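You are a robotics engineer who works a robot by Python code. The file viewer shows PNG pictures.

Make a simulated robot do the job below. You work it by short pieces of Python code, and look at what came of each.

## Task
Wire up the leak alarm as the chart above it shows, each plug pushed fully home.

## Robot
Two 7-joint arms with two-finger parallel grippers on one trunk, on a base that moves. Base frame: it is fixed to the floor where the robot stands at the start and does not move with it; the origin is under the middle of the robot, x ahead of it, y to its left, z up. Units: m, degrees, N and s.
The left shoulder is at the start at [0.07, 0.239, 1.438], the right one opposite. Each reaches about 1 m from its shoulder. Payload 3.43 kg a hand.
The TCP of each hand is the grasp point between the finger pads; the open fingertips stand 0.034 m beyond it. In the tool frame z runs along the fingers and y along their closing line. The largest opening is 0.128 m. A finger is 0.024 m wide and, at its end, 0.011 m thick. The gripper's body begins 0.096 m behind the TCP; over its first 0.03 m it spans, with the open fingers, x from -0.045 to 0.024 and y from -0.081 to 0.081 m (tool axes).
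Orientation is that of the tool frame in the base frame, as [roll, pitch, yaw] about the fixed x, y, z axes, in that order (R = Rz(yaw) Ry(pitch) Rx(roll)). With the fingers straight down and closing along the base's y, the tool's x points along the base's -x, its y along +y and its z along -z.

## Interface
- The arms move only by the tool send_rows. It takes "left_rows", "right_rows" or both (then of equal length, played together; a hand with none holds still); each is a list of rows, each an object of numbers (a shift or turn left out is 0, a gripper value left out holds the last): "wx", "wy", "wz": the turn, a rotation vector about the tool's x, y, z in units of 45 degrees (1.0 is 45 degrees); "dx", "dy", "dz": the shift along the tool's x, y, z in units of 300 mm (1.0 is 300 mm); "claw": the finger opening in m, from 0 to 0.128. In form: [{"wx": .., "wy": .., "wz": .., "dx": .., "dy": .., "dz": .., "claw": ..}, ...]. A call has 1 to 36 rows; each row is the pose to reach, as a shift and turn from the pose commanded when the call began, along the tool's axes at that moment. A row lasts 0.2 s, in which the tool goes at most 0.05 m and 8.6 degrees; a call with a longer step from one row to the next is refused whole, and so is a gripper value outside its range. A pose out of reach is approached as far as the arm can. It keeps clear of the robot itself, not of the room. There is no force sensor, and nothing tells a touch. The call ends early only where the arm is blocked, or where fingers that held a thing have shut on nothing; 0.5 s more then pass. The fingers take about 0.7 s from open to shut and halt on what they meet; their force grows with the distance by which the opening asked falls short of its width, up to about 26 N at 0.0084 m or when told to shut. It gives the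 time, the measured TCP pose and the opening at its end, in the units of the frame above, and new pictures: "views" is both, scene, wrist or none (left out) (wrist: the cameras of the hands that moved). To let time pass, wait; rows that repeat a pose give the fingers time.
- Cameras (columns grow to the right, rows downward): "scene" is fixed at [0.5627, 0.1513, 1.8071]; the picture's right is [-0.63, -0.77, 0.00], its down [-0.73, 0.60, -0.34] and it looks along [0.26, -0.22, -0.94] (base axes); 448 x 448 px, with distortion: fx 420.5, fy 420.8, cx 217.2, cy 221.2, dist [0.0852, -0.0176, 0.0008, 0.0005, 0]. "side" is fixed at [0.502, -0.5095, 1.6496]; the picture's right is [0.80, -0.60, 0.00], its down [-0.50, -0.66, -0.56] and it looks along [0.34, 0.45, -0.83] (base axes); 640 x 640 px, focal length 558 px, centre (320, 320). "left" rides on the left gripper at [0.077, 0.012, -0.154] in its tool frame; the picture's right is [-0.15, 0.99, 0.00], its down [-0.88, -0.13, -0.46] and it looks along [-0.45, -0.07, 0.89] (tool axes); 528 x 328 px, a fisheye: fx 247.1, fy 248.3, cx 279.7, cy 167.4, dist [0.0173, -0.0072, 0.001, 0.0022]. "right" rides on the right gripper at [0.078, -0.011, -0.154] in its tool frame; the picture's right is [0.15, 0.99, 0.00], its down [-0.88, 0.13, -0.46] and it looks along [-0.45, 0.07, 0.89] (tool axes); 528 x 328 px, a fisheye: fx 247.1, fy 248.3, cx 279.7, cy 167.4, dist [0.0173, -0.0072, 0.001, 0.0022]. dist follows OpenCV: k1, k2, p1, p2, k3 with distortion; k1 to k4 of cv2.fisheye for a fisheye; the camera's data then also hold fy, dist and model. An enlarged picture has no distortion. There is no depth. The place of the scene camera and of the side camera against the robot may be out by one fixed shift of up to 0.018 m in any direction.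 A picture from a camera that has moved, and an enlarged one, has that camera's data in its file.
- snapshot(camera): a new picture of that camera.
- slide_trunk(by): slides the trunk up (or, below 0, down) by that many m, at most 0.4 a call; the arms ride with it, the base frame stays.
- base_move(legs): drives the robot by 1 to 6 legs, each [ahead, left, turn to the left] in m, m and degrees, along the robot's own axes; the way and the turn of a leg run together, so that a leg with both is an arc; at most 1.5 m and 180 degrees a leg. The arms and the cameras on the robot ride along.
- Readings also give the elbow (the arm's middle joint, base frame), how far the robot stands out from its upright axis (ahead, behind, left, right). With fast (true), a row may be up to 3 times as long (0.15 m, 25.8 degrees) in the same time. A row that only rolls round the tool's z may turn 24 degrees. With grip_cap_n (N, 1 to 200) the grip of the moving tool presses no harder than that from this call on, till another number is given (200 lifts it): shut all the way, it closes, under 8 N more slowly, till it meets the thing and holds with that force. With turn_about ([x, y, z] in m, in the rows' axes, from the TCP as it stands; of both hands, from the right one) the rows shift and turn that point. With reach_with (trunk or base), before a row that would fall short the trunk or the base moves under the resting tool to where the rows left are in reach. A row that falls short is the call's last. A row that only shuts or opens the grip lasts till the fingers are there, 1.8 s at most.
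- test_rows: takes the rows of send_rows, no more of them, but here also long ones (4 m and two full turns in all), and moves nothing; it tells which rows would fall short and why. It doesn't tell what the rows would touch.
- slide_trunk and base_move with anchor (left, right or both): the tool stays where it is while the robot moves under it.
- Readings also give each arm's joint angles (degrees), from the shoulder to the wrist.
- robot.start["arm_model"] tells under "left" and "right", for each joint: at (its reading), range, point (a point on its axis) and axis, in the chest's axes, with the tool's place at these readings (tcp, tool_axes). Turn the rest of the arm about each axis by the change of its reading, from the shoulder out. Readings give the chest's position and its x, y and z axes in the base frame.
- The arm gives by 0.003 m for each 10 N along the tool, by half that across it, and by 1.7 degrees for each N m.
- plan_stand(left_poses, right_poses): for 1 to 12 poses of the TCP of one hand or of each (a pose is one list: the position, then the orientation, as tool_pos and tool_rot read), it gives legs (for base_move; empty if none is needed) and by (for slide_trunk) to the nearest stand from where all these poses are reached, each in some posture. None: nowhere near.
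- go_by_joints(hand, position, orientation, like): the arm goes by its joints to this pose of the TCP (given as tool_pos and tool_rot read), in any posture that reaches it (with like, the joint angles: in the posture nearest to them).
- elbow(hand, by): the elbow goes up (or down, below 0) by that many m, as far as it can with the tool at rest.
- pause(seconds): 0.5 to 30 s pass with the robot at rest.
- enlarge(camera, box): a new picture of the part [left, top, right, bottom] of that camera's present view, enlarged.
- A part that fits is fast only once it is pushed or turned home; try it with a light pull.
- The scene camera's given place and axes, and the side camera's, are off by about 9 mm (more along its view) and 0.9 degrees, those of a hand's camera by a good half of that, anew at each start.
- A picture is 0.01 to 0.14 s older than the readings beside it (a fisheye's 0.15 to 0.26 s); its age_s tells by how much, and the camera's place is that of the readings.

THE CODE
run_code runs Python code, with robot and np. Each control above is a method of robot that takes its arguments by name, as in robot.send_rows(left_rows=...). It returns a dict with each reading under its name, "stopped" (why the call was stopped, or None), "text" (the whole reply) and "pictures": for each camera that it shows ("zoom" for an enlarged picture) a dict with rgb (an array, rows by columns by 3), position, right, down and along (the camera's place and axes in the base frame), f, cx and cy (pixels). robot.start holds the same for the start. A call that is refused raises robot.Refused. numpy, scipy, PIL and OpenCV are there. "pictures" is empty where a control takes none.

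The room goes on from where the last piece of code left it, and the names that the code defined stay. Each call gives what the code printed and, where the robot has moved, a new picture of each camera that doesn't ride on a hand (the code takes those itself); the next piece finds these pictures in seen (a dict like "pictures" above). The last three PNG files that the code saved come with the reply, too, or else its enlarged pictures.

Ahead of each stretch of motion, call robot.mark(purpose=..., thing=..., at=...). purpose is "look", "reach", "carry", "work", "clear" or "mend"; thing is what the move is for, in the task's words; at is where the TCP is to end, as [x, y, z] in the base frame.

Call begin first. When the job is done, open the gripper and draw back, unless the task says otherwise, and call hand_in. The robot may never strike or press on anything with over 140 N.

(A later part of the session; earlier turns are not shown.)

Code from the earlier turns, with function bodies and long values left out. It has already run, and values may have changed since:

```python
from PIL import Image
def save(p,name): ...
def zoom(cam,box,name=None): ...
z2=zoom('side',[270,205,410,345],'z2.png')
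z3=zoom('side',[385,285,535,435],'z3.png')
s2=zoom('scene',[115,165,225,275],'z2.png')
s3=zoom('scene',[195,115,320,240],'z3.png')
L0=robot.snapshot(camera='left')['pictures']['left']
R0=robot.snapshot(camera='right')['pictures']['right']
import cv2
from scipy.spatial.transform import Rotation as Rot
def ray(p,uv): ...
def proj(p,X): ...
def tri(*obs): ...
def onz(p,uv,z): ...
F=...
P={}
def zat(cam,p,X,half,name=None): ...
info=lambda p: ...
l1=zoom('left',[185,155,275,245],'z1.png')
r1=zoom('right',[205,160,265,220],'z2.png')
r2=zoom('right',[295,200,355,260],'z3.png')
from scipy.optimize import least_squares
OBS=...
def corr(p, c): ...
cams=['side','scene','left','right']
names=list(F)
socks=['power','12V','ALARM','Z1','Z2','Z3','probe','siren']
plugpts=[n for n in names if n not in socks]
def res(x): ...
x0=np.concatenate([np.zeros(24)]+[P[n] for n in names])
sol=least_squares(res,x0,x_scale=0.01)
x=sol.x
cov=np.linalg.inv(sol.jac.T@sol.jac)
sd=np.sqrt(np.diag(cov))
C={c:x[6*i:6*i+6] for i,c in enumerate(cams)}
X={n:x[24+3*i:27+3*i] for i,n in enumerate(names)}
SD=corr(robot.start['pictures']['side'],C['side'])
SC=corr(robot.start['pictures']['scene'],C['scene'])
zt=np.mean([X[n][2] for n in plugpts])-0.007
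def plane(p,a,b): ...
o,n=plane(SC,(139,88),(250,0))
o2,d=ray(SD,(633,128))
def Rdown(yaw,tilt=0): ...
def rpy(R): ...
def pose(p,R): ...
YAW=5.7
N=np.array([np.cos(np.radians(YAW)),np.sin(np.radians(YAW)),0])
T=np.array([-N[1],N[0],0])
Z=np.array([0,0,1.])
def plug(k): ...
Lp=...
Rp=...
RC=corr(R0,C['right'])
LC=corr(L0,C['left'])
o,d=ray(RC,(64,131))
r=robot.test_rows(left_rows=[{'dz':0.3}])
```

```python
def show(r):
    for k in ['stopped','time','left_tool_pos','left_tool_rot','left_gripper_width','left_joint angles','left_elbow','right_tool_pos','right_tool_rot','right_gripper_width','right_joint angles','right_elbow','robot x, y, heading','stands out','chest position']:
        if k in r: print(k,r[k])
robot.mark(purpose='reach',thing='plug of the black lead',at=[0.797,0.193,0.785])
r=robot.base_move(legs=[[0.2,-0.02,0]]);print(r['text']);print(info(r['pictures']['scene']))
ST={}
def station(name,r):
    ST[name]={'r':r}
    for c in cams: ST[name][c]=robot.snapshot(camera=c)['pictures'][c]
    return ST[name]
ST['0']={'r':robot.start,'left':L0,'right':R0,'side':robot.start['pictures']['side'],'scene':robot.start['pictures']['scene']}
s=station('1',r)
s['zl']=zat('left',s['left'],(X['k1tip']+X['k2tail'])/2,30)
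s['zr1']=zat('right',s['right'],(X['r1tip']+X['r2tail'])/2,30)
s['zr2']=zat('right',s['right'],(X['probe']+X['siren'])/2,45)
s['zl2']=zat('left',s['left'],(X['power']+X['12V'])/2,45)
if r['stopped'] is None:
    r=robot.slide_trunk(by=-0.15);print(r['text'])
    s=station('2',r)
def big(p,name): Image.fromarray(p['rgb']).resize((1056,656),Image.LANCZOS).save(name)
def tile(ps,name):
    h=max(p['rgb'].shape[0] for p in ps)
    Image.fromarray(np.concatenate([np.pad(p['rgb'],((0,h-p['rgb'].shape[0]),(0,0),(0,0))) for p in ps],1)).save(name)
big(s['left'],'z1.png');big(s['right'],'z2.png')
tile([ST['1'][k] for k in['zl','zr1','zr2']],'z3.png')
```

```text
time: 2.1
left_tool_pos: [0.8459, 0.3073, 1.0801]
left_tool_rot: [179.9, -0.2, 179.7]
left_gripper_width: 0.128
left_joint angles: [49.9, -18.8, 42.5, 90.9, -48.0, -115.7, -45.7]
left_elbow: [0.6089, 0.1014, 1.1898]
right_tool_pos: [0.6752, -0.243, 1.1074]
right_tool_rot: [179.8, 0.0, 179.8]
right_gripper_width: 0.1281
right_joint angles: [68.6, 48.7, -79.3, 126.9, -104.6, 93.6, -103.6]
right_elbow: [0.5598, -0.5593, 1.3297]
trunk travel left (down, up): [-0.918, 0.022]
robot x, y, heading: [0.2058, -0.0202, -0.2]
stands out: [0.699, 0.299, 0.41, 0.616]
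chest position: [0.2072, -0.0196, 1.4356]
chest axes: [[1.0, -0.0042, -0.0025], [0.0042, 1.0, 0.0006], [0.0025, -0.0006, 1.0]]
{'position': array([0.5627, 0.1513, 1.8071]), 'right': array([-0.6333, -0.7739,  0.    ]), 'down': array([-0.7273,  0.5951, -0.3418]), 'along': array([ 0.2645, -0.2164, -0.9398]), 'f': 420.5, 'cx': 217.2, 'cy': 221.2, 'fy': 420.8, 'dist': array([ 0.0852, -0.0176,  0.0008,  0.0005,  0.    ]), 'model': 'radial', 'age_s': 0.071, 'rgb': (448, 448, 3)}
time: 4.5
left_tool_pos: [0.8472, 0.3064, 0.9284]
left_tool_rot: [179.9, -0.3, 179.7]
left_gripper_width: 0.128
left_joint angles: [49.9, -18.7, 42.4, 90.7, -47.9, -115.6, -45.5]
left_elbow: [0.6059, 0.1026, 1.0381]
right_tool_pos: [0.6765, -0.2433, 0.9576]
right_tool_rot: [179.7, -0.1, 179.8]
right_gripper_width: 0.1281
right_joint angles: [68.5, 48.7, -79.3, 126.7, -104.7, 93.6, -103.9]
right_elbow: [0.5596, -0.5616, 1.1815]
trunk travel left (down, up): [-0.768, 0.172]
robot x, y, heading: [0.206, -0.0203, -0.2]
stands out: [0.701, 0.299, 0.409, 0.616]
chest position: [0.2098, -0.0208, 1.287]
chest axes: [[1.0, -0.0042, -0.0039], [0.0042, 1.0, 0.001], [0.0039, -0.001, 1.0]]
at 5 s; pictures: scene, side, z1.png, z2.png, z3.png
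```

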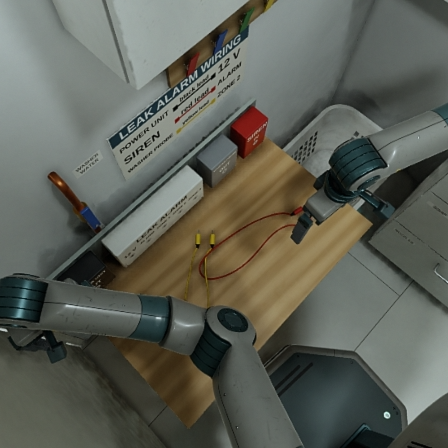

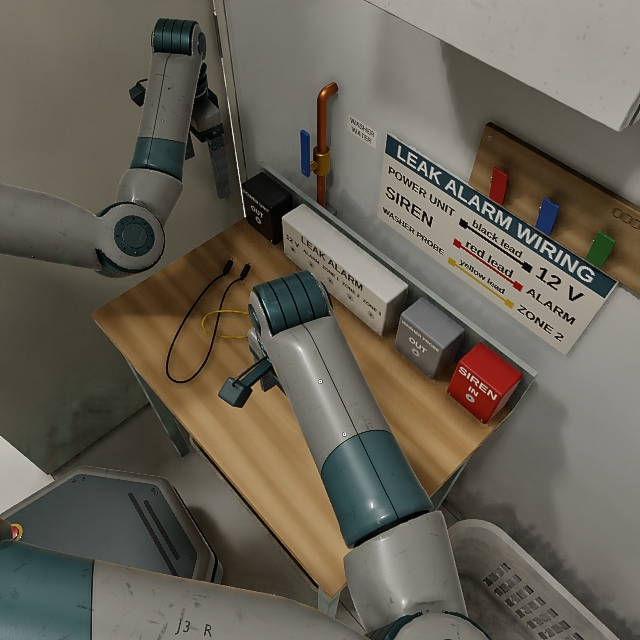

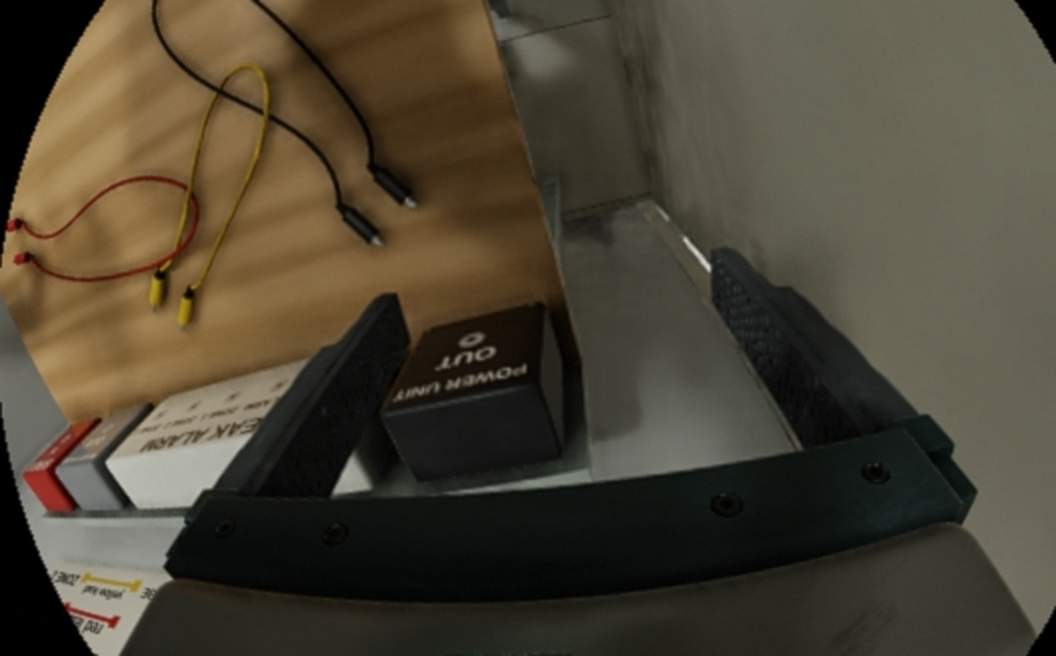

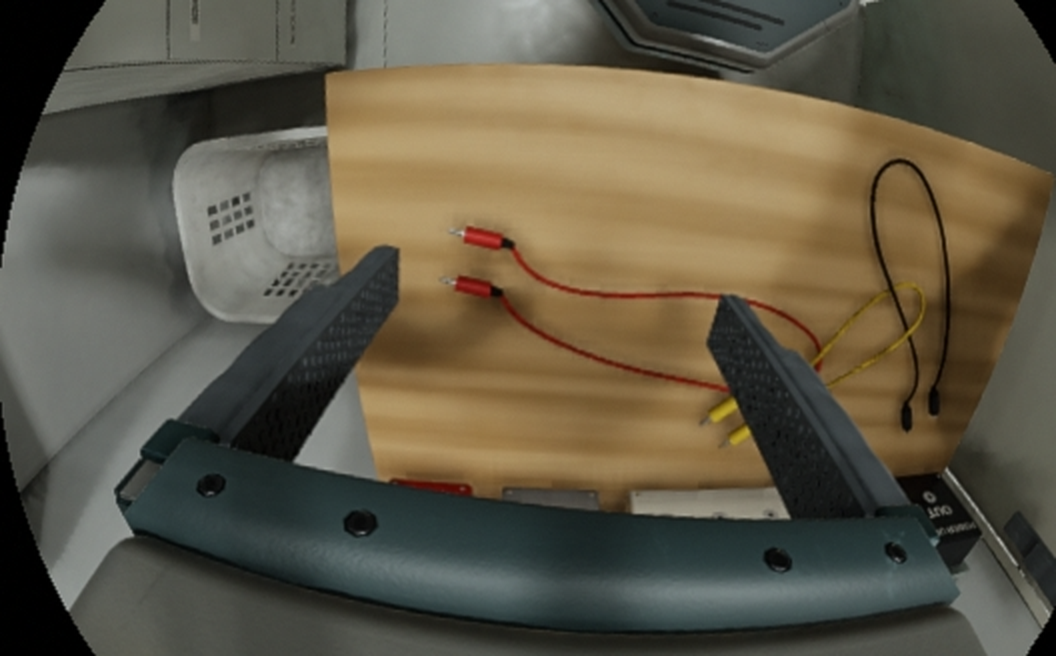

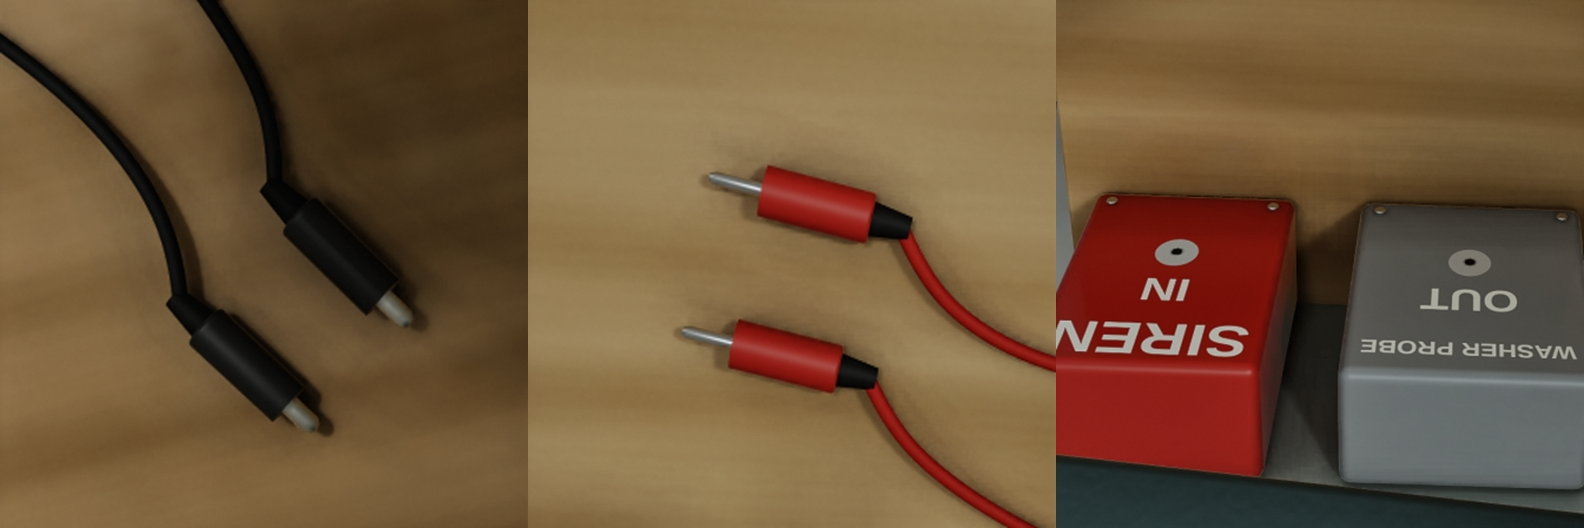

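```python
s=ST['2']
s['a']=zat('left',s['left'],(X['k1tip']+X['k2tail'])/2,32)
s['b']=zat('left',s['left'],X['power'],32)
s['c']=zat('left',s['left'],(X['y1tip']+X['y2tail'])/2,32)
s['d']=zat('left',s['left'],X['Z2'],32)
s['e']=zat('right',s['right'],(X['r1tip']+X['r2tail'])/2,32)
s['f']=zat('right',s['right'],(X['y1tip']+X['y2tip'])/2,32)
s['g']=zat('right',s['right'],X['power'],32)
tile([s[k] for k in 'abc'],'z1.png');tile([s[k] for k in 'def'],'z2.png');tile([s['g'],ST['1']['zl2']],'z3.png')
def RP(r,h): return np.array(r[h+'_tool_pos']),Rot.from_euler('xyz',r[h+'_tool_rot'],degrees=True).as_matrix()
def camR(p):
    R=np.stack([p['right'],p['down'],p['along']],1);U,_,Vt=np.linalg.svd(R);return U@Vt
for h in['left','right']:
  for n in ST:
    p,R=RP(ST[n]['r'],h);q=ST[n][h]
    print(h,n,R.T@(q['position']-p),Rot.from_matrix(R.T@camR(q)).as_euler('xyz',degrees=True))
```

```text
left 0 [ 0.0793  0.0122 -0.1519] [-27.1984  -0.0882  98.4149]
left 1 [ 0.0781  0.0093 -0.1521] [-27.2572  -0.007   98.3756]
left 2 [ 0.0781  0.0103 -0.1543] [-27.2003   0.1098  98.4128]
right 0 [ 0.0785 -0.0129 -0.1542] [-27.008   -0.0301  81.5087]
right 1 [ 0.0785 -0.0111 -0.1549] [-27.1444   0.1001  81.5802]
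right 2 [ 0.078  -0.0113 -0.1542] [-27.1329  -0.0227  81.5882]
at 5 s; pictures: z1.png, z2.png, z3.png
```

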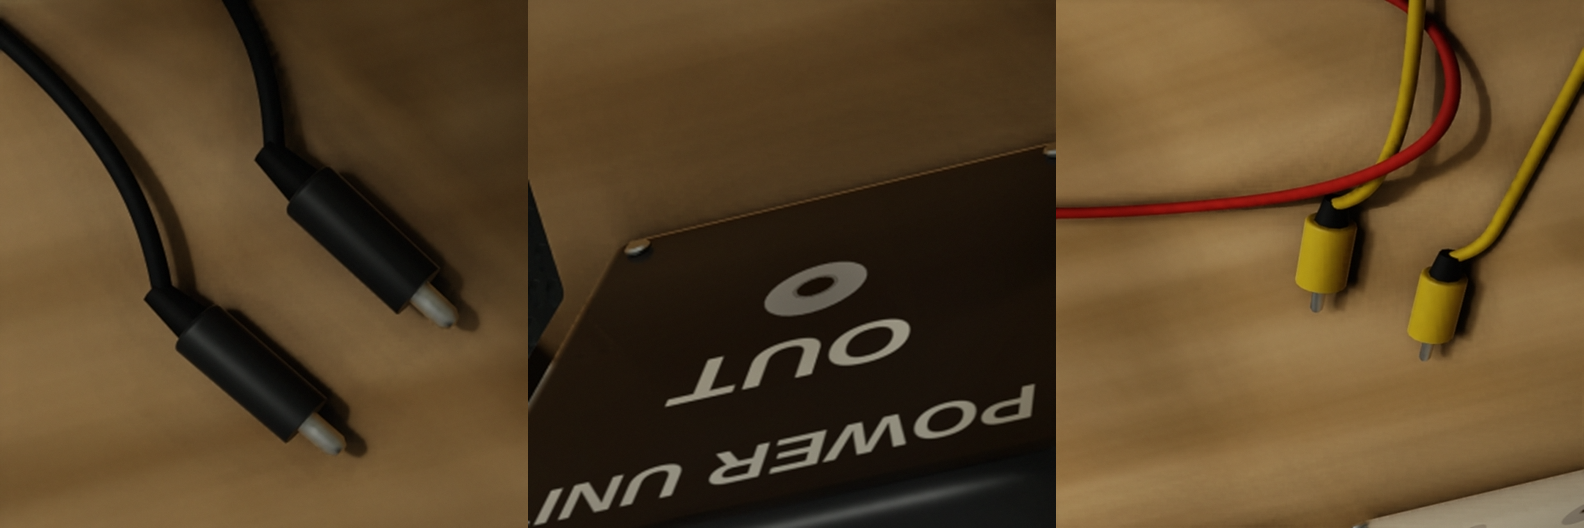

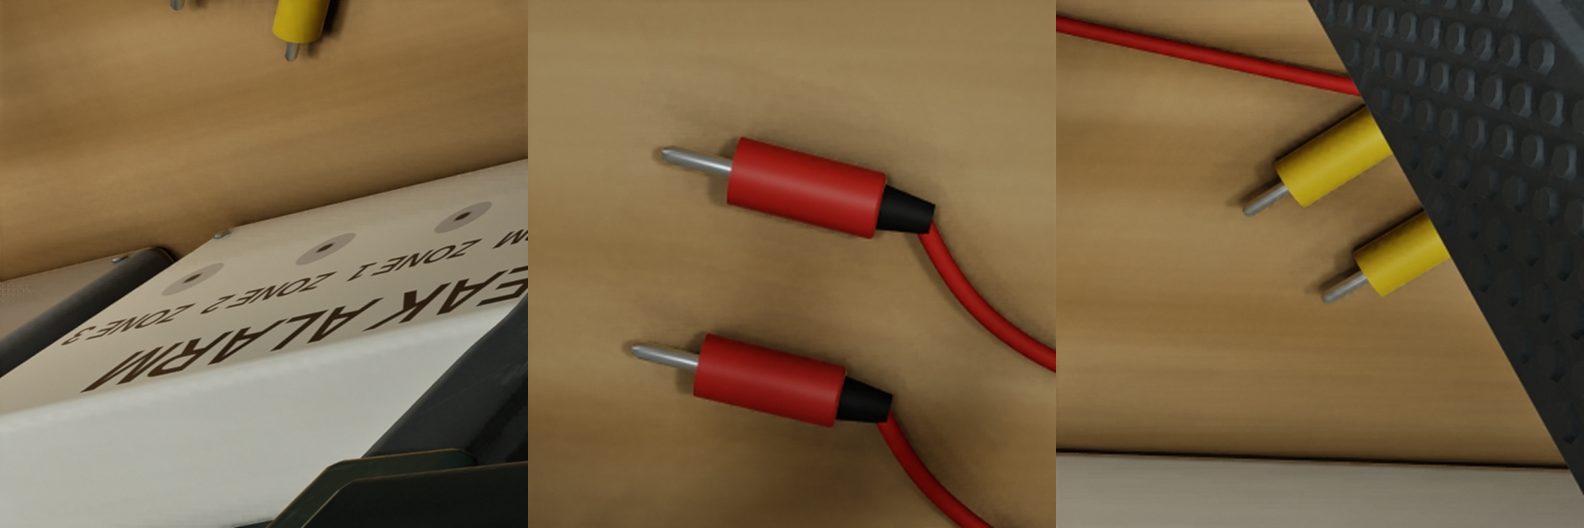

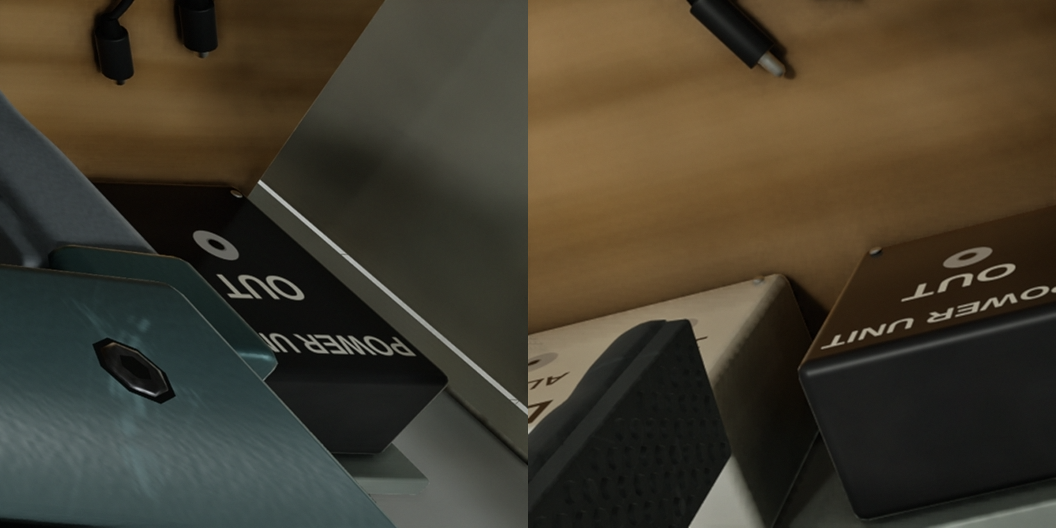

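```python
OB=[(n,c,'0',p,uv,sg) for n,c,p,uv,sg in OBS]
def add(cam,st,p,off,sg=1.5,**kw):
    for n,uv in kw.items(): OB.append((n.replace('V12','12V'),cam,st,p,(uv[0]-off*528,uv[1]),sg))
a=ST['1'];s=ST['2']
add('left','1',a['zl'],0,k1tip=(410,325),k1tail=(269,184),k2tip=(317,430),k2tail=(174,297))
add('right','1',a['zr1'],1,r2tip=(708,177),r2tail=(911,229),r1tip=(681,332),r1tail=(877,379))
add('right','1',a['zr2'],2,siren=(1176.5,252),probe=(1469.5,262.5))
add('left','1',a['zl2'],1,power=(967,257.5))
add('left','2',s['a'],0,k1tip=(454,325),k1tail=(264,150),k2tip=(343,451),k2tail=(153,291))
add('left','2',s['b'],1,power=(815,288))
add('left','2',s['c'],2,2.5,y2tip=(1316,311),y1tip=(1424,359))
add('left','2',s['d'],0,Z3=(190,279),Z2=(326,248),Z1=(463,217))
add('right','2',s['e'],1,r2tip=(661,153),r2tail=(933,220),r1tip=(630,350),r1tail=(890,409))
add('right','2',s['f'],2,2,y2tip=(1244,212),y1tip=(1323,299))
add('right','2',s['g'],0,power=(215,245))
CS={}
def fastproj(p,R,pos,Xw):
    c=R.T@(Xw-pos);return np.array([p['f']*c[0]/c[2]+p['cx'],p.get('fy',p['f'])*c[1]/c[2]+p['cy']])
def BA(verbose=True,sp_st=0.0007,sr_st=0.07):
    global X,C,CS,YAW,N,T
    nm=list(X);sts=sorted({(c,st) for n,c,st,p,uv,sg in OB if c in('left','right')})
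    Rs=[camR(o[3]) for o in OB]
    def un(x):
        C_={c:x[6*i:6*i+6] for i,c in enumerate(cams)};k=24
        S_={s:x[k+6*i:k+6*i+6] for i,s in enumerate(sts)};k+=6*len(sts)
        return C_,S_,{n:x[k+3*i:k+3*i+3] for i,n in enumerate(nm)}
    def res(x):
        C_,S_,X_=un(x);r=[]
        for (n,c,st,p,uv,sg),R in zip(OB,Rs):
            cc=C_[c]+S_.get((c,st),0)
            r+=list((fastproj(p,R@cv2.Rodrigues(cc[3:])[0],p['position']+R@cc[:3],X_[n])-uv)/sg)
        for c in cams:
            sp,sr=(0.009,0.55) if c in('side','scene') else (0.003,0.33)
            r+=list(C_[c][:3]/sp)+list(C_[c][3:]/np.radians(sr))
        for s_ in sts: r+=list(S_[s_][:3]/sp_st)+list(S_[s_][3:]/np.radians(sr_st))
        z=np.array([X_[n][2] for n in socks]);r+=list((z-z.mean())/0.0002)
        z=np.array([X_[n][2] for n in plugpts]);r+=list((z-z.mean())/0.0007)
        return np.array(r)
    x0=np.concatenate([C[c] for c in cams]+[CS.get(s_,np.zeros(6)) for s_ in sts]+[X[n] for n in nm])
    sol=least_squares(res,x0,x_scale=0.01)
    C,CS,X=un(sol.x);sC,_,sX=un(np.sqrt(np.diag(np.linalg.pinv(sol.jac.T@sol.jac))))
    d=X['power']-X['siren'];YAW=np.degrees(np.arctan2(d[1],d[0]))-90
    N=np.array([np.cos(np.radians(YAW)),np.sin(np.radians(YAW)),0]);T=np.array([-N[1],N[0],0])
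    print('chi2',sol.cost*2,len(sol.fun)-len(x0),'yaw',YAW)
    for i,o in enumerate(OB):
        if np.abs(sol.fun[2*i:2*i+2]).max()>2: print('  large',o[0],o[1],o[2],sol.fun[2*i:2*i+2]*o[5])
    if verbose:
        for c in cams: print(c,C[c][:3],np.degrees(C[c][3:]),sC[c][:3])
        for s_ in sts: print(s_,CS[s_][:3],np.degrees(CS[s_][3:]))
        for n in nm: print(n,X[n],sX[n])
BA()
for k in ['k1','k2','y1','y2','r1','r2']: print(k,plug(k),np.linalg.norm(X[k+'tip']-X[k+'tail']))
q=corr(s['a'],C['left']+CS[('left','2')]);zp=np.mean([X[n][2] for n in plugpts])
for k,pts in (('k1',[(287,208),(327,166),(399,314),(440,268),(412,303),(429,284)]),('k2',[(176,346),(216,305),(287,443),(327,399)])):
    c,y=plug(k);d=np.array([np.cos(np.radians(y)),np.sin(np.radians(y)),0]);t=np.cross(Z,d)
    for uv in pts:
        w=onz(q,uv,zp)-X[k+'tail'];print(k,round(w@d,4),round(w@t,4))
q=corr(s['e'],C['right']+CS[('right','2')])
for k,pts in (('r2',[(742,137),(727,203),(887,172),(873,238),(700,155),(697,169)]),):
    c,y=plug(k);d=np.array([np.cos(np.radians(y)),np.sin(np.radians(y)),0]);t=np.cross(Z,d)
    for uv in pts:
        w=onz(q,uv,zp)-X[k+'tail'];print(k,round(w@d,4),round(w@t,4))
s['fl1']=zoom('left',[165,125,225,185]);s['fl2']=zoom('left',[335,105,395,165])
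s['fr1']=zoom('right',[165,105,225,165]);s['fr2']=zoom('right',[335,125,395,185])
tile([s['fl1'],s['fl2']],'z1.png');tile([s['fr1'],s['fr2']],'z2.png')
for h,ks in(('left',('fl1','fl2')),('right',('fr1','fr2'))):
    p,R=RP(s['r'],h)
    for k,sg in zip(ks,(-1,1)):
        print(k,proj(corr(s[k],C[h]),[p+R@[x,sg*0.064,0.034] for x in(0.012,-0.012)]))
```

```text
chi2 58.0115595749964 124 yaw 5.654392625668919
side [ 0.0021  0.0002 -0.0133] [-0.1896  0.483   0.0658] [0.0047 0.0052 0.0034]
scene [-0.0003 -0.0056 -0.0144] [0.5477 0.4828 0.607 ] [0.0061 0.0061 0.0034]
left [ 0.0008 -0.0006 -0.0009] [-0.1132 -0.1253 -0.1663] [0.0024 0.0024 0.0023]
right [-0.0003 -0.0007  0.0036] [-0.1776 -0.1034 -0.0724] [0.0023 0.0024 0.0022]
('left', '0') [-0.0005  0.0002 -0.0001] [-0.0175 -0.0442 -0.0031]
('left', '1') [ 0.0005 -0.0004  0.    ] [0.0378 0.0442 0.0027]
('left', '2') [0.     0.0002 0.0001] [-0.0254 -0.0056 -0.0071]
('right', '0') [0.0001 0.0006 0.    ] [-0.0585  0.0131  0.0053]
('right', '1') [-0.0004 -0.0002  0.0003] [ 0.0308 -0.0319 -0.0028]
('right', '2') [ 0.0002 -0.0003 -0.0001] [ 0.0197  0.0141 -0.0058]
power [0.9125 0.2358 0.7903] [0.0026 0.0024 0.0027]
12V [0.9234 0.1239 0.7903] [0.0026 0.0023 0.0027]
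ALARM [0.9289 0.0681 0.7903] [0.0026 0.0023 0.0027]
Z1 [0.9344 0.0128 0.7903] [0.0026 0.0023 0.0027]
Z2 [ 0.9399 -0.0428  0.7902] [0.0026 0.0023 0.0027]
Z3 [ 0.9451 -0.0988  0.7903] [0.0026 0.0024 0.0027]
probe [ 0.9567 -0.211   0.7903] [0.0027 0.0025 0.0027]
siren [ 0.969  -0.3353  0.7903] [0.0028 0.0027 0.0027]
k1tip [0.8247 0.2083 0.7513] [0.0025 0.0023 0.0028]
k1tail [0.7865 0.1811 0.7511] [0.0025 0.0023 0.0028]
k2tip [0.8471 0.177  0.7512] [0.0025 0.0023 0.0028]
k2tail [0.8091 0.1495 0.7515] [0.0025 0.0023 0.0028]
y1tip [ 0.881  -0.0554  0.7511] [0.0026 0.0023 0.0028]
y1tail [ 0.8429 -0.0208  0.7512] [0.0025 0.0023 0.0028]
y2tip [ 0.8562 -0.0842  0.751 ] [0.0025 0.0023 0.0028]
y2tail [ 0.8182 -0.0505  0.7512] [0.0025 0.0023 0.0028]
r1tip [ 0.7464 -0.3276  0.7514] [0.0025 0.0025 0.0028]
r1tail [ 0.752  -0.276   0.7509] [0.0025 0.0024 0.0028]
r2tip [ 0.7062 -0.3232  0.7513] [0.0025 0.0025 0.0028]
r2tail [ 0.7119 -0.2714  0.751 ] [0.0025 0.0024 0.0028]
k1 (array([0.802 , 0.1921, 0.7511]), np.float64(35.49050025691239)) 0.04691800278679434
k2 (array([0.8245, 0.1606, 0.7515]), np.float64(35.90016569792099)) 0.04689556732463696
y1 (array([ 0.857 , -0.0336,  0.7512]), np.float64(-42.2432556263137)) 0.0514401619429816
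y2 (array([ 0.8324, -0.0632,  0.7512]), np.float64(-41.62645810933594)) 0.05072037705524566
r1 (array([ 0.75  , -0.2949,  0.7509]), np.float64(-96.18115027221089)) 0.05192531347548034
r2 (array([ 0.7098, -0.2903,  0.751 ]), np.float64(-96.28757544175163)) 0.05206627885213988
k1 0.0094 -0.0058
k1 0.0102 0.0065
k1 0.0378 -0.0065
k1 0.038 0.0069
k1 0.0383 -0.0028
k1 0.0384 0.0027
k2 0.0094 -0.0064
k2 0.0104 0.0067
k2 0.0376 -0.0071
k2 0.038 0.0068
r2 -0.0578 -0.0314
r2 -0.0586 -0.0186
r2 -0.0862 -0.0319
r2 -0.0877 -0.019
r2 -0.0511 -0.0262
r2 -0.0513 -0.0235
fl1 [[353.4719 196.8572]
 [414.6916 391.9992]]
fl2 [[170.3848 199.5391]
 [170.2987 406.7235]]
fr1 [[349.7714 191.8291]
 [349.6047 404.1471]]
fr2 [[193.5273 197.6419]
 [129.3597 396.6272]]
at 5 s; pictures: z1.png, z2.png
```

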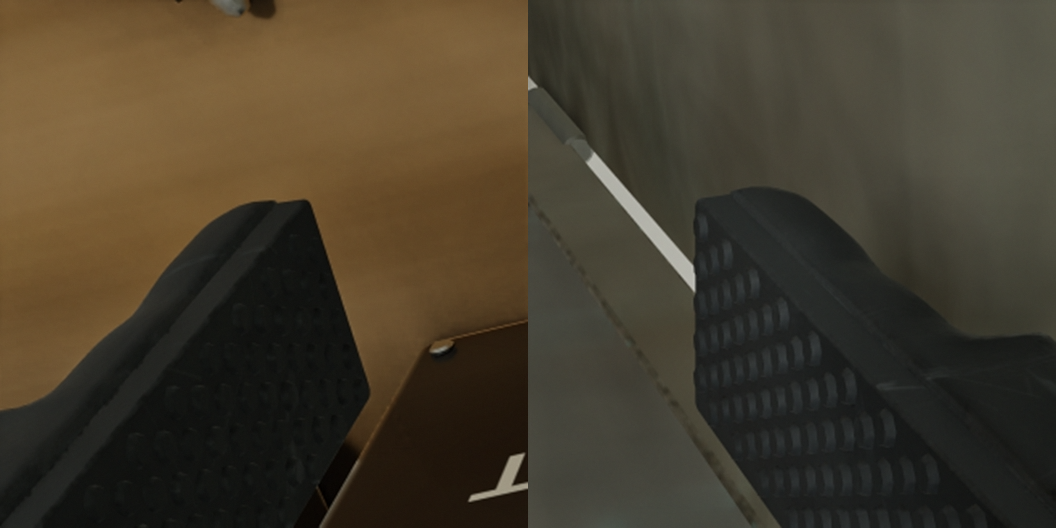

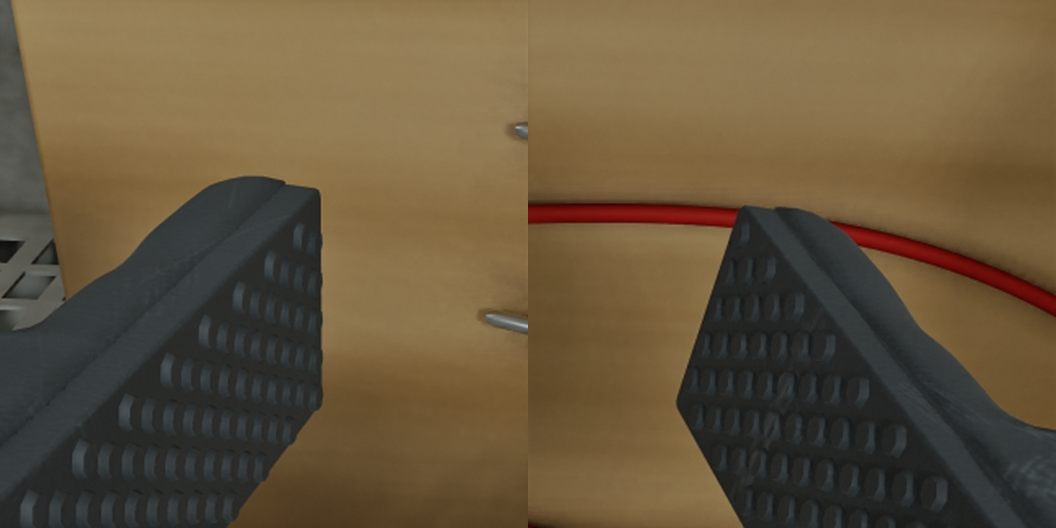

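```python
from scipy.spatial.transform import Slerp
HE={'left':(np.array([0.0775,0.0115,-0.154]),Rot.from_euler('xyz',[-27.15,0,98.45],degrees=True).as_matrix()),
    'right':(np.array([0.0775,-0.0115,-0.154]),Rot.from_euler('xyz',[-27.15,0,81.55],degrees=True).as_matrix())}
def toolof(h,q):
    R=camR(q)@HE[h][1].T;return q['position']-R@HE[h][0],R
def cur(h): return toolof(h,robot.snapshot(camera=h)['pictures'][h])
TILT=8.0;GT=np.array([0,0,0.030])   # place of the plug's axis in the tool frame
def row(p0,R0_,p,R,claw=None):
    d=R0_.T@(p-p0)/0.3;w=np.degrees(Rot.from_matrix(R0_.T@R).as_rotvec())/45
    o=dict(dx=float(d[0]),dy=float(d[1]),dz=float(d[2]),wx=float(w[0]),wy=float(w[1]),wz=float(w[2]))
    if claw is not None:o['claw']=float(claw)
    return o
def bez(P_,t):
    P_=np.array(P_,float)
    while len(P_)>1:P_=P_[:-1]*(1-t)+P_[1:]*t
    return P_[0]
def path(p0,R0_,ctrl,R1,v=0.03,w=6.0,turn=(0,1),nmin=3):
    pts=np.array([bez([p0]+list(ctrl),t) for t in np.linspace(0,1,200)])
    sl=np.r_[0,np.cumsum(np.linalg.norm(np.diff(pts,axis=0),axis=1)+1e-12)]
    rv=Rot.from_matrix(R0_.T@R1).as_rotvec();ang=np.degrees(np.linalg.norm(rv))
    n=max(nmin,int(np.ceil(1.5*max(sl[-1]/v,ang/w/(turn[1]-turn[0])))))
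    out=[]
    for i in range(1,n+1):
        t=i/n;u=t*t*(3-2*t)
        p=np.array([np.interp(u*sl[-1],sl,pts[:,j]) for j in range(3)])
        a=np.clip((u-turn[0])/(turn[1]-turn[0]),0,1)
        out.append((p,R0_@Rot.from_rotvec(rv*a).as_matrix()))
    return out
def brief(r,h):
    print('stopped',r['stopped'],'t',r['time'],r[h+'_tool_pos'],r[h+'_tool_rot'],'w',r[h+'_gripper_width'],'elbow',r[h+'_elbow'],'q',r[h+'_joint angles'],'out',r['stands out'],'chest',r['chest position'])
    extra=[l for l in r['text'].split('\n') if l.split(':')[0] not in robot.start]
    if extra: print('!!',extra)
def go(h,ctrl,R1,claw=None,**kw):
    p0,R0_=cur(h)
    rows=[row(p0,R0_,p,R,claw) for p,R in path(p0,R0_,ctrl,R1,**kw)]
    t=robot.test_rows(**{h+'_rows':rows})['text']
    if 'every row is in reach' not in t: raise Exception(t)
    r=robot.send_rows(**{h+'_rows':rows});brief(r,h)
    p,R=cur(h);print('  aim',np.array(ctrl[-1]),'err mm',(p-ctrl[-1])*1000,'deg',np.degrees(Rot.from_matrix(R@R1.T).as_rotvec()))
    return r
def plug(k,a=0.0205):
    d=X[k+'tip']-X[k+'tail'];d[2]=0;d/=np.linalg.norm(d)
    c=X[k+'tail']+d*a;c[2]=np.mean([X[n][2] for n in plugpts])
    return c,np.degrees(np.arctan2(d[1],d[0]))
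def grasp_pose(k):
    c,y=plug(k);R=Rdown(y,TILT);return c-R@GT,R
L=lambda v:[round(float(a),4) for a in v]
g,Rg=grasp_pose('k1')
robot.mark(purpose='reach',thing='plug of the black lead',at=L(g))
r=go('left',[g+Z*0.11,g+Z*0.035],Rg,claw=0.03,v=0.035)
s=station('3',r)
s['a']=zat('left',s['left'],plug('k1')[0],44)
s['b']=zat('left',s['left'],plug('k2')[0],44)
s['c']=zat('left',s['left'],X['power'],32)
s['d']=zat('left',s['left'],X['12V'],32)
p,R=cur('left');s['e']=zat('left',s['left'],p+R@GT,32)
s['f']=zat('left',s['left'],X['Z1'],32)
big(s['left'],'z1.png');tile([s[k] for k in 'abc'],'z2.png');tile([s[k] for k in 'def'],'z3.png')
```

```text
Traceback (most recent call last):
  File "code13", line 51, in <module>
    r=go('left',[g+Z*0.11,g+Z*0.035],Rg,claw=0.03,v=0.035)
  File "code13", line 38, in go
    if 'every row is in reach' not in t: raise Exception(t)
                                         ^^^^^^^^^^^^^^^^^^
Exception: left hand would fall short: row 2, 3, 4, 5, 6, 7, 8, 9, 10 (row 2: the arm would meet the robot's body; short by 0.013 m and 3.0 degrees; another posture of the arm reaches the last pose; with reach_with the robot looks for a place from which the rows are in reach)
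at 5 s; pictures: scene, side
```

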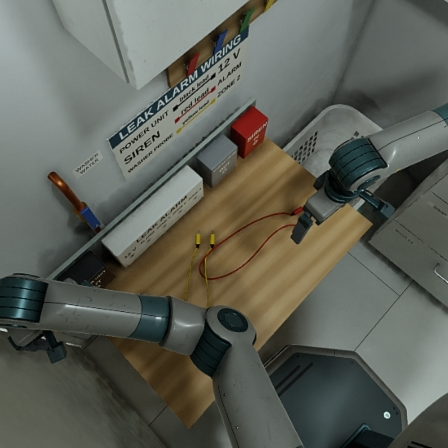

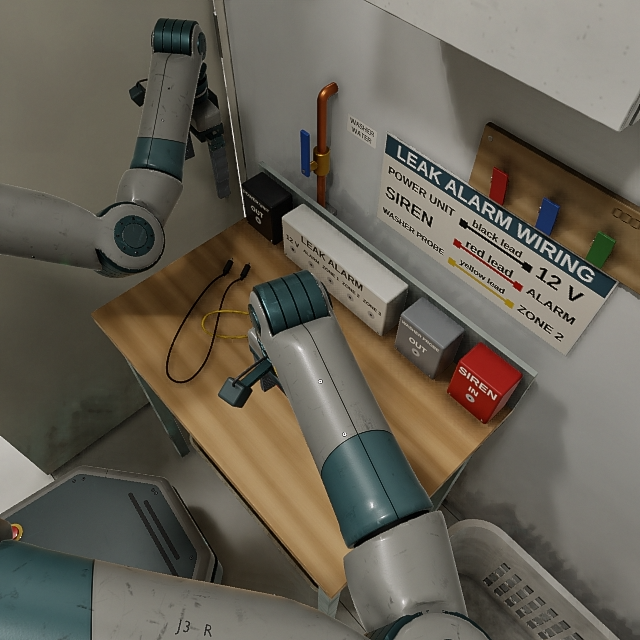

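```python
AM=robot.start['arm_model']
def FK(h,q,r):
    m=AM[h];Rm=np.eye(3);t=np.zeros(3);pts=[]
    for i in range(7):
        a=np.array(m['axis'][i]);a/=np.linalg.norm(a);pt=np.array(m['point'][i])
        pts.append(Rm@pt+t)
        Ri=Rot.from_rotvec(a*np.radians(q[i]-m['at'][i])).as_matrix()
        t=Rm@(pt-Ri@pt)+t;Rm=Rm@Ri
    Cx=np.array(r['chest axes']).T;cp=np.array(r['chest position'])
    Rt=Cx@Rm@np.array(m['tool_axes']).T;U,_,Vt=np.linalg.svd(Rt)
    return cp+Cx@(Rm@np.array(m['tcp'])+t),U@Vt,np.array([cp+Cx@p for p in pts])
def IK(h,p,R,q0,r,ey=None,ez=None):
    def f(q):
        p_,R_,pts=FK(h,q,r)
        e=list((p_-p)*1000)+list(np.degrees(Rot.from_matrix(R_@R.T).as_rotvec())*3)+list((q-q0)*0.003)
        if ey is not None:e.append((pts[3][1]-ey)*100)
        if ez is not None:e.append((pts[3][2]-ez)*100)
        return e
    return least_squares(f,np.array(q0,float)).x
r=ST['2']['r'];ql=np.array(r['left_joint angles']);qr=np.array(r['right_joint angles'])
print(FK('left',ql,r)[0],r['left_tool_pos'])
def sock_pose(sn,gap=0.0):
    R=Rdown(YAW,TILT);return X[sn]-N*(0.0175+gap)-R@GT,R
for ey in(0.22,0.26,0.30,0.33):
    q=IK('left',g+Z*0.035,Rg,ql,r,ey=ey);print(ey,q.round(1),FK('left',q,r)[2][3])
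    qq=q
    for nm,(p,R) in (('power',sock_pose('power')),('k2',grasp_pose('k2')),('12V',sock_pose('12V'))):
        qq=IK('left',p,R,qq,r);print('   ',nm,qq.round(1),FK('left',qq,r)[2][3])
q=IK('left',g+Z*0.035,Rg,ql,r,ey=0.28)
for t in np.linspace(0,1,7):
    p,R,pts=FK('left',ql+(q-ql)*t,r);print(round(t,2),p,rpy(R).round(0),pts[3])
qq=qr
for nm,(p,R) in (('y1',grasp_pose('y1')),('Z2',sock_pose('Z2')),('y2',grasp_pose('y2')),('probe',sock_pose('probe')),('r2',grasp_pose('r2')),('siren',sock_pose('siren')),('r1',grasp_pose('r1')),('ALARM',sock_pose('ALARM'))):
    qq=IK('right',p,R,qq,r);print('   ',nm,qq.round(1),FK('right',qq,r)[2][3])
```

```text
[0.8433 0.3073 0.93  ] [0.8472, 0.3064, 0.9284]
0.22 [  22.9    0.7   -8.    98.3   -1.8 -115.    42.1] [0.4711 0.22   0.9052]
    power [  33.9    8.3  -10.    80.6   11.4 -105.    14.3] [0.5386 0.2753 0.9528]
    k2 [  24.    -3.    -8.4   89.3   -5.2 -107.8   43.2] [0.4784 0.192  0.9101]
    12V [  36.4   -1.5  -14.    75.7    4.7 -103.8   20. ] [0.5541 0.1997 0.9615]
0.26 [  24.     6.6  -14.7   98.3    6.6 -114.7   50.3] [0.4776 0.26   0.9108]
    power [  35.1   13.1  -17.3   80.6   18.9 -103.4   20.4] [0.5417 0.3064 0.962 ]
    k2 [  25.1    2.3  -15.2   89.3    2.5 -108.    50.3] [0.4854 0.2276 0.913 ]
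    12V [  37.7    2.8  -20.9   75.7   12.1 -103.    25.7] [0.5611 0.2278 0.9671]
0.3 [  26.    12.5  -22.    98.3   15.2 -113.2   58.7] [0.4871 0.3    0.9226]
    power [  36.9   17.8  -25.    80.6   26.3 -101.    26.3] [0.5467 0.3364 0.9758]
    k2 [  26.9    7.6  -22.4   89.3   10.4 -107.2   57.6] [0.4951 0.2634 0.9211]
    12V [  39.6    7.   -28.2   75.7   19.5 -101.4   31.3] [0.5695 0.2552 0.9768]
0.33 [  28.2   17.1  -28.2   98.3   21.8 -111.2   65.1] [0.4966 0.3299 0.9363]
    power [ 38.9  21.3 -31.3  80.6  31.8 -98.6  30.7] [0.5518 0.3582 0.9896]
    k2 [  28.9   11.7  -28.4   89.3   16.6 -105.9   63.3] [0.5046 0.2904 0.9313]
    12V [ 41.5  10.1 -34.1  75.7  25.2 -99.7  35.6] [0.5771 0.2754 0.9871]
0.0 [0.8433 0.3073 0.93  ] [180.   0. 180.] [0.6057 0.1019 1.04  ]
0.17 [0.8645 0.3177 0.9397] [ 177.    6. -171.] [0.5945 0.1318 1.0141]
0.33 [0.8791 0.3121 0.9416] [ 176.   12. -163.] [0.5792 0.1616 0.9897]
0.5 [0.884  0.2921 0.9313] [ 178.   15. -158.] [0.5599 0.1913 0.9672]
0.67 [0.8753 0.2613 0.9063] [ 180.   16. -153.] [0.5371 0.2208 0.9471]
0.83 [0.8485 0.2254 0.8668] [-179.   13. -148.] [0.5109 0.2504 0.9298]
1.0 [0.7998 0.1905 0.8159] [-180.    8. -145.] [0.482  0.28   0.9158]
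    y1 [  60.9    7.8  -84.5   69.1 -125.3   83.1  -74.9] [ 0.6491 -0.2869  1.0817]
    Z2 [  67.     9.2  -85.8   62.7 -116.7   74.9 -130.1] [ 0.6678 -0.2974  1.1227]
    y2 [  57.5   13.1  -80.9   78.1 -128.9   86.7  -74. ] [ 0.6333 -0.3262  1.0635]
    probe [  64.4   25.3  -79.5   67.9 -116.    74.3 -142.6] [ 0.6367 -0.4146  1.1199]
    r2 [  36.7   39.6  -58.6  105.9 -133.    99.7  -30.5] [ 0.4934 -0.5115  1.0187]
    siren [  58.5   31.9  -64.7   63.  -119.6   76.9 -158.9] [ 0.6028 -0.4619  1.1014]
    r1 [  26.9   26.9  -34.5   98.6 -148.8  110.4  -50.1] [ 0.473  -0.437   0.9514]
    ALARM [  55.9   -8.4  -58.    50.3 -144.1   86.1 -138.2] [ 0.6305 -0.1709  1.0662]
at 5 s; pictures: none, as the robot has not moved
```

```python
p0,R0_=cur('left')
def tst(h,ps):
    p0,R0_=cur(h);return robot.test_rows(**{h+'_rows':[row(p0,R0_,p,R) for p,R in ps]})['text']
c,y=plug('k1')
for tl in(8,12,16):
    R=Rdown(y,tl);e=c-R@GT+Z*0.035
    print(tl,'straight',tst('left',path(p0,R0_,[e],R)))
    print(tl,'down first',tst('left',path(p0,R0_,[np.array([0.83,0.30,0.82]),e],R)))
    for bump in(10,20):
        ps=[]
        for t in np.linspace(0,1,13)[1:]:
            u=t*t*(3-2*t)
            ps.append((bez([p0,[0.83,0.29,0.84],e],u),Rdown(y*u,tl*u+bump*np.sin(np.pi*t))))
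        print(tl,'bump',bump,tst('left',ps))
```

```text
8 straight left hand would fall short: row 2, 3, 4, 5, 6, 7, 8, 9, 10 (row 2: the arm would meet the robot's body; short by 0.013 m and 3.0 degrees; another posture of the arm reaches the last pose; with reach_with the robot looks for a place from which the rows are in reach)
8 down first left hand would fall short: row 3, 4, 5, 6, 7, 8, 9, 10 (row 3: the arm would meet the robot's body; short by 0.011 m and 2.0 degrees; another posture of the arm reaches the last pose; with reach_with the robot looks for a place from which the rows are in reach)
8 bump 10 left hand would fall short: row 2, 3, 4, 5, 6, 7, 8, 9, 10, 11, 12 (row 2: the arm would meet the robot's body; short by 0.011 m and 5.0 degrees; another posture of the arm reaches the last pose; with reach_with the robot looks for a place from which the rows are in reach)
8 bump 20 left hand would fall short: row 2, 3, 4, 5, 6, 7, 8, 9, 10, 11, 12 (row 2: the arm would meet the robot's body; short by 0.011 m and 8.0 degrees; another posture of the arm reaches the last pose; with reach_with the robot looks for a place from which the rows are in reach)
12 straight left hand would fall short: row 2, 3, 4, 5, 6, 7, 8, 9, 10 (row 2: the arm would meet the robot's body; short by 0.013 m and 3.0 degrees; another posture of the arm reaches the last pose; with reach_with the robot looks for a place from which the rows are in reach)
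12 down first left hand would fall short: row 3, 4, 5, 6, 7, 8, 9, 10 (row 3: the arm would meet the robot's body; short by 0.021 m and 4.0 degrees; another posture of the arm reaches the last pose; with reach_with the robot looks for a place from which the rows are in reach)
12 bump 10 left hand would fall short: row 2, 3, 4, 5, 6, 7, 8, 9, 10, 11, 12 (row 2: the arm would meet the robot's body; short by 0.011 m and 5.0 degrees; another posture of the arm reaches the last pose; with reach_with the robot looks for a place from which the rows are in reach)
12 bump 20 left hand would fall short: row 1, 2, 3, 4, 5, 6, 7, 8, 9, 10, 11, 12 (row 1: the arm would meet the robot's body; short by 0.002 m and 3.0 degrees; another posture of the arm reaches the last pose; with reach_with the robot looks for a place from which the rows are in reach)
16 straight left hand would fall short: row 2, 3, 4, 5, 6, 7, 8, 9, 10 (row 2: the arm would meet the robot's body; short by 0.012 m and 3.0 degrees; another posture of the arm reaches the last pose; with reach_with the robot looks for a place from which the rows are in reach)
16 down first left hand would fall short: row 3, 4, 5, 6, 7, 8, 9, 10 (row 3: the arm would meet the robot's body; short by 0.022 m and 4.0 degrees; another posture of the arm reaches the last pose; with reach_with the robot looks for a place from which the rows are in reach)
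16 bump 10 left hand would fall short: row 2, 3, 4, 5, 6, 7, 8, 9, 10, 11, 12 (row 2: the arm would meet the robot's body; short by 0.011 m and 5.0 degrees; another posture of the arm reaches the last pose; with reach_with the robot looks for a place from which the rows are in reach)
16 bump 20 left hand would fall short: row 1, 2, 3, 4, 5, 6, 7, 8, 9, 10, 11, 12 (row 1: the arm would meet the robot's body; short by 0.002 m and 3.0 degrees; another posture of the arm reaches the last pose; with reach_with the robot looks for a place from which the rows are in reach)
at 5 s; pictures: scene, side
```

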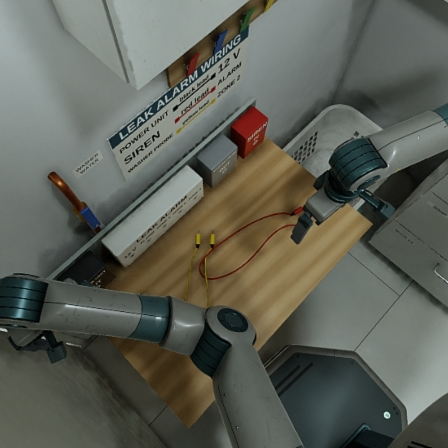

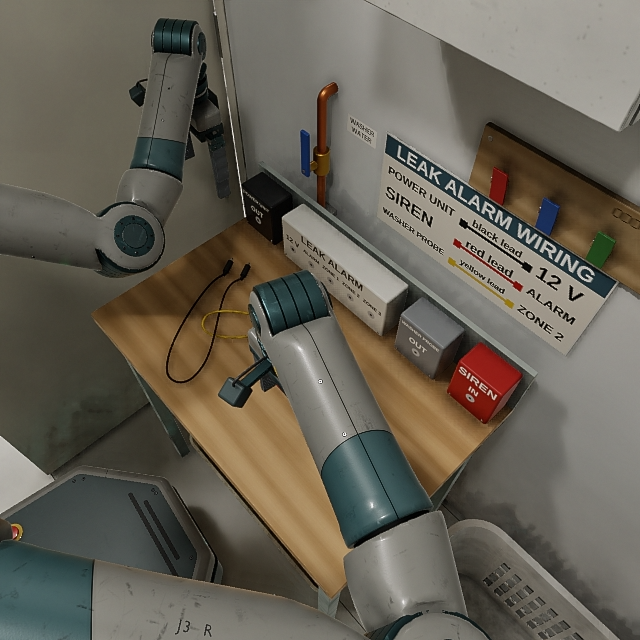

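```python
def handpts(w):
    o=[]
    for sy in(-1,1):
        for x in(-0.012,0.012):
            for z in(0.034,0,-0.05):o.append([x,sy*(w/2+0.013),z])
        for x in(-0.026,0.026):
            for z in(-0.096,-0.15):o.append([x,sy*0.081,z])
        for z in(-0.11,-0.19):o.append([-0.058,sy*0.04,z])
    o.append([0.11,0,-0.16])
    return np.array(o)
def clear(p,R,w):
    W=p+handpts(w)@R.T
    a=(W-X['power'])@N
    box=np.hypot(np.maximum(-a,0),np.maximum(W[:,2]-0.862,0)).min()
    valve=(np.hypot(np.hypot(W[:,0]-0.977,W[:,1]-0.15),np.maximum(W[:,2]-1.04,0))-0.012).min()
    return np.array([box,valve,0.45-W[:,1].max(),W[:,2].min()-0.744])
r=ST['2']['r']
for dp,yaw,tl,ey in [((-0.02,0,0.08),30,14,0.30),((-0.03,-0.01,0.08),35,14,0.30),((-0.02,0,0.09),30,16,0.29),((-0.03,0,0.07),30,12,0.30),((-0.04,-0.01,0.07),35,12,0.30)]:
    e=g+dp;Re=Rdown(yaw,tl);q=IK('left',e,Re,ql,r,ey=ey)
    cl=np.array([clear(*FK('left',ql+(q-ql)*t,r)[:2],0.128) for t in np.linspace(0,1,30)])
    print(dp,yaw,tl,q.round(1),FK('left',q,r)[2][3],cl.min(0))
```

```text
(-0.02, 0, 0.08) 30 14 [  24.2   12.5  -21.8  109.6   10.6 -118.4   53.6] [0.4752 0.3    0.9159] [0.0342 0.0694 0.0421 0.081 ]
(-0.03, -0.01, 0.08) 35 14 [  24.4   12.7  -24.4  110.6   10.7 -120.    61.1] [0.4759 0.3    0.9163] [0.0376 0.0657 0.0442 0.081 ]
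(-0.02, 0, 0.09) 30 16 [  23.7   11.1  -20.7  111.4    7.1 -119.3   51.4] [0.473  0.29   0.9127] [0.04   0.0742 0.042  0.0909]
(-0.03, 0, 0.07) 30 12 [  22.9   12.5  -21.   109.6   11.7 -118.7   53.5] [0.4674 0.3    0.9118] [0.0325 0.0745 0.0427 0.0711]
(-0.04, -0.01, 0.07) 35 12 [  23.    12.6  -23.5  110.7   11.8 -120.1   61. ] [0.4672 0.3    0.9117] [0.0354 0.0712 0.0446 0.0711]
at 5 s; pictures: none, as the robot has not moved
```

```python
import itertools
out=[]
for dx,dy,dz,yaw,tl,ey in itertools.product((-0.02,0,0.015),(0,0.03),(0.055,0.075),(20,33),(12,18,24),(0.26,0.30)):
    e=g+(dx,dy,dz);Re=Rdown(yaw,tl);q=IK('left',e,Re,np.array([26,12,-22,100,15,-113,58.]),r,ey=ey)
    if abs(q[5])>113:continue
    cl=np.array([clear(*FK('left',ql+(q-ql)*t,r)[:2],0.128) for t in np.linspace(0,1,20)]).min(0)
    out.append((round(cl[0],4),(dx,dy,dz,yaw,tl,ey),q.round(1),cl))
out.sort(key=lambda o:-o[0])
for o in out[:25]:print(o[1],o[2],o[3])
```

```text
(-0.02, 0, 0.075, 20, 24, 0.3) [  18.4   12.5  -22.   115.2    2.6 -109.6   42.4] [0.0321 0.0818 0.0257 0.0759]
(-0.02, 0.03, 0.075, 20, 24, 0.3) [  16.6   12.1  -16.2  115.7    2.2 -108.8   36.7] [0.0297 0.1031 0.0185 0.0759]
(-0.02, 0, 0.075, 20, 24, 0.26) [  16.4    6.7  -16.1  115.2   -3.3 -109.5   34.3] [0.0293 0.0928 0.0329 0.0759]
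(-0.02, 0.03, 0.075, 20, 24, 0.26) [  15.1    6.3  -10.6  115.7   -3.4 -108.7   28.9] [0.0279 0.111  0.0268 0.0759]
(-0.02, 0.03, 0.075, 33, 24, 0.3) [  18.8   12.4  -20.1  113.7   -1.1 -112.4   51. ] [0.0266 0.0969 0.0235 0.0759]
(0, 0, 0.075, 20, 18, 0.3) [  23.3   12.5  -21.2  108.8    8.8 -112.2   42.6] [0.0255 0.0643 0.0365 0.0758]
(-0.02, 0.03, 0.075, 33, 24, 0.26) [  17.     6.5  -14.2  113.7   -7.5 -111.9   42.8] [0.0251 0.1051 0.0302 0.0759]
(0, 0, 0.075, 20, 18, 0.26) [  21.4    6.6  -14.9  108.8    1.7 -112.9   34.4] [0.024  0.0764 0.0431 0.0758]
(0, 0, 0.075, 20, 24, 0.3) [  20.7   12.5  -22.4  111.7    3.6 -108.2   42.6] [0.0236 0.0673 0.0281 0.0759]
(0, 0.03, 0.075, 20, 18, 0.26) [  20.3    6.2   -9.6  109.2    0.7 -112.5   28.8] [0.0231 0.0942 0.0379 0.0758]
(0, 0.03, 0.075, 20, 18, 0.3) [  21.6   12.1  -15.6  109.2    7.5 -112.    36.8] [0.0228 0.0851 0.0302 0.0758]
(-0.02, 0.03, 0.055, 20, 18, 0.26) [  16.6    6.2   -9.5  111.1   -0.  -110.7   28.8] [0.0222 0.1083 0.0343 0.0558]
(0, 0, 0.075, 20, 24, 0.26) [  18.6    6.7  -16.2  111.7   -2.6 -108.2   34.5] [0.022  0.0783 0.0351 0.0759]
(0, 0.03, 0.075, 20, 24, 0.3) [  18.9   12.1  -16.6  112.3    2.9 -107.5   36.9] [0.0216 0.088  0.0209 0.0759]
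(-0.02, 0, 0.055, 20, 18, 0.3) [  19.6   12.4  -21.   110.6    7.3 -110.6   42.5] [0.0214 0.0778 0.0328 0.0558]
(-0.02, 0, 0.055, 20, 18, 0.26) [  17.6    6.6  -14.8  110.6    0.7 -111.2   34.3] [0.0212 0.09   0.0398 0.0558]
(0, 0, 0.075, 33, 24, 0.3) [  23.3   12.8  -26.4  109.4    1.3 -112.    57.2] [0.0206 0.0599 0.0333 0.0759]
(-0.02, 0.03, 0.055, 20, 18, 0.3) [  17.9   12.   -15.3  111.1    6.3 -110.3   36.8] [0.0203 0.099  0.0262 0.0558]
(0, 0.03, 0.075, 20, 24, 0.26) [  17.4    6.3  -10.8  112.3   -2.9 -107.5   29.1] [0.0203 0.0957 0.029  0.0759]
(-0.02, 0, 0.055, 20, 24, 0.3) [  16.9   12.5  -22.2  113.3    2.  -106.4   42.5] [0.0202 0.0814 0.024  0.0559]
(-0.02, 0.03, 0.055, 20, 24, 0.26) [  13.7    6.3  -10.7  113.9   -3.6 -105.4   29.2] [0.0193 0.1108 0.0252 0.0559]
(-0.02, 0, 0.055, 20, 24, 0.26) [  14.8    6.7  -16.2  113.3   -3.7 -106.3   34.5] [0.0185 0.0926 0.0313 0.0559]
(0, 0, 0.075, 33, 24, 0.26) [  20.7    7.   -19.9  109.4   -5.9 -111.7   48.7] [0.0183 0.0718 0.0387 0.0759]
(-0.02, 0.03, 0.055, 20, 24, 0.3) [  15.1   12.1  -16.4  113.9    1.7 -105.6   36.9] [0.018  0.1029 0.0167 0.0559]
(0.015, 0, 0.075, 20, 18, 0.3) [  25.1   12.5  -21.7  106.     9.4 -111.    42.7] [0.0176 0.0531 0.0382 0.0758]
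at 5 s; pictures: none, as the robot has not moved
```

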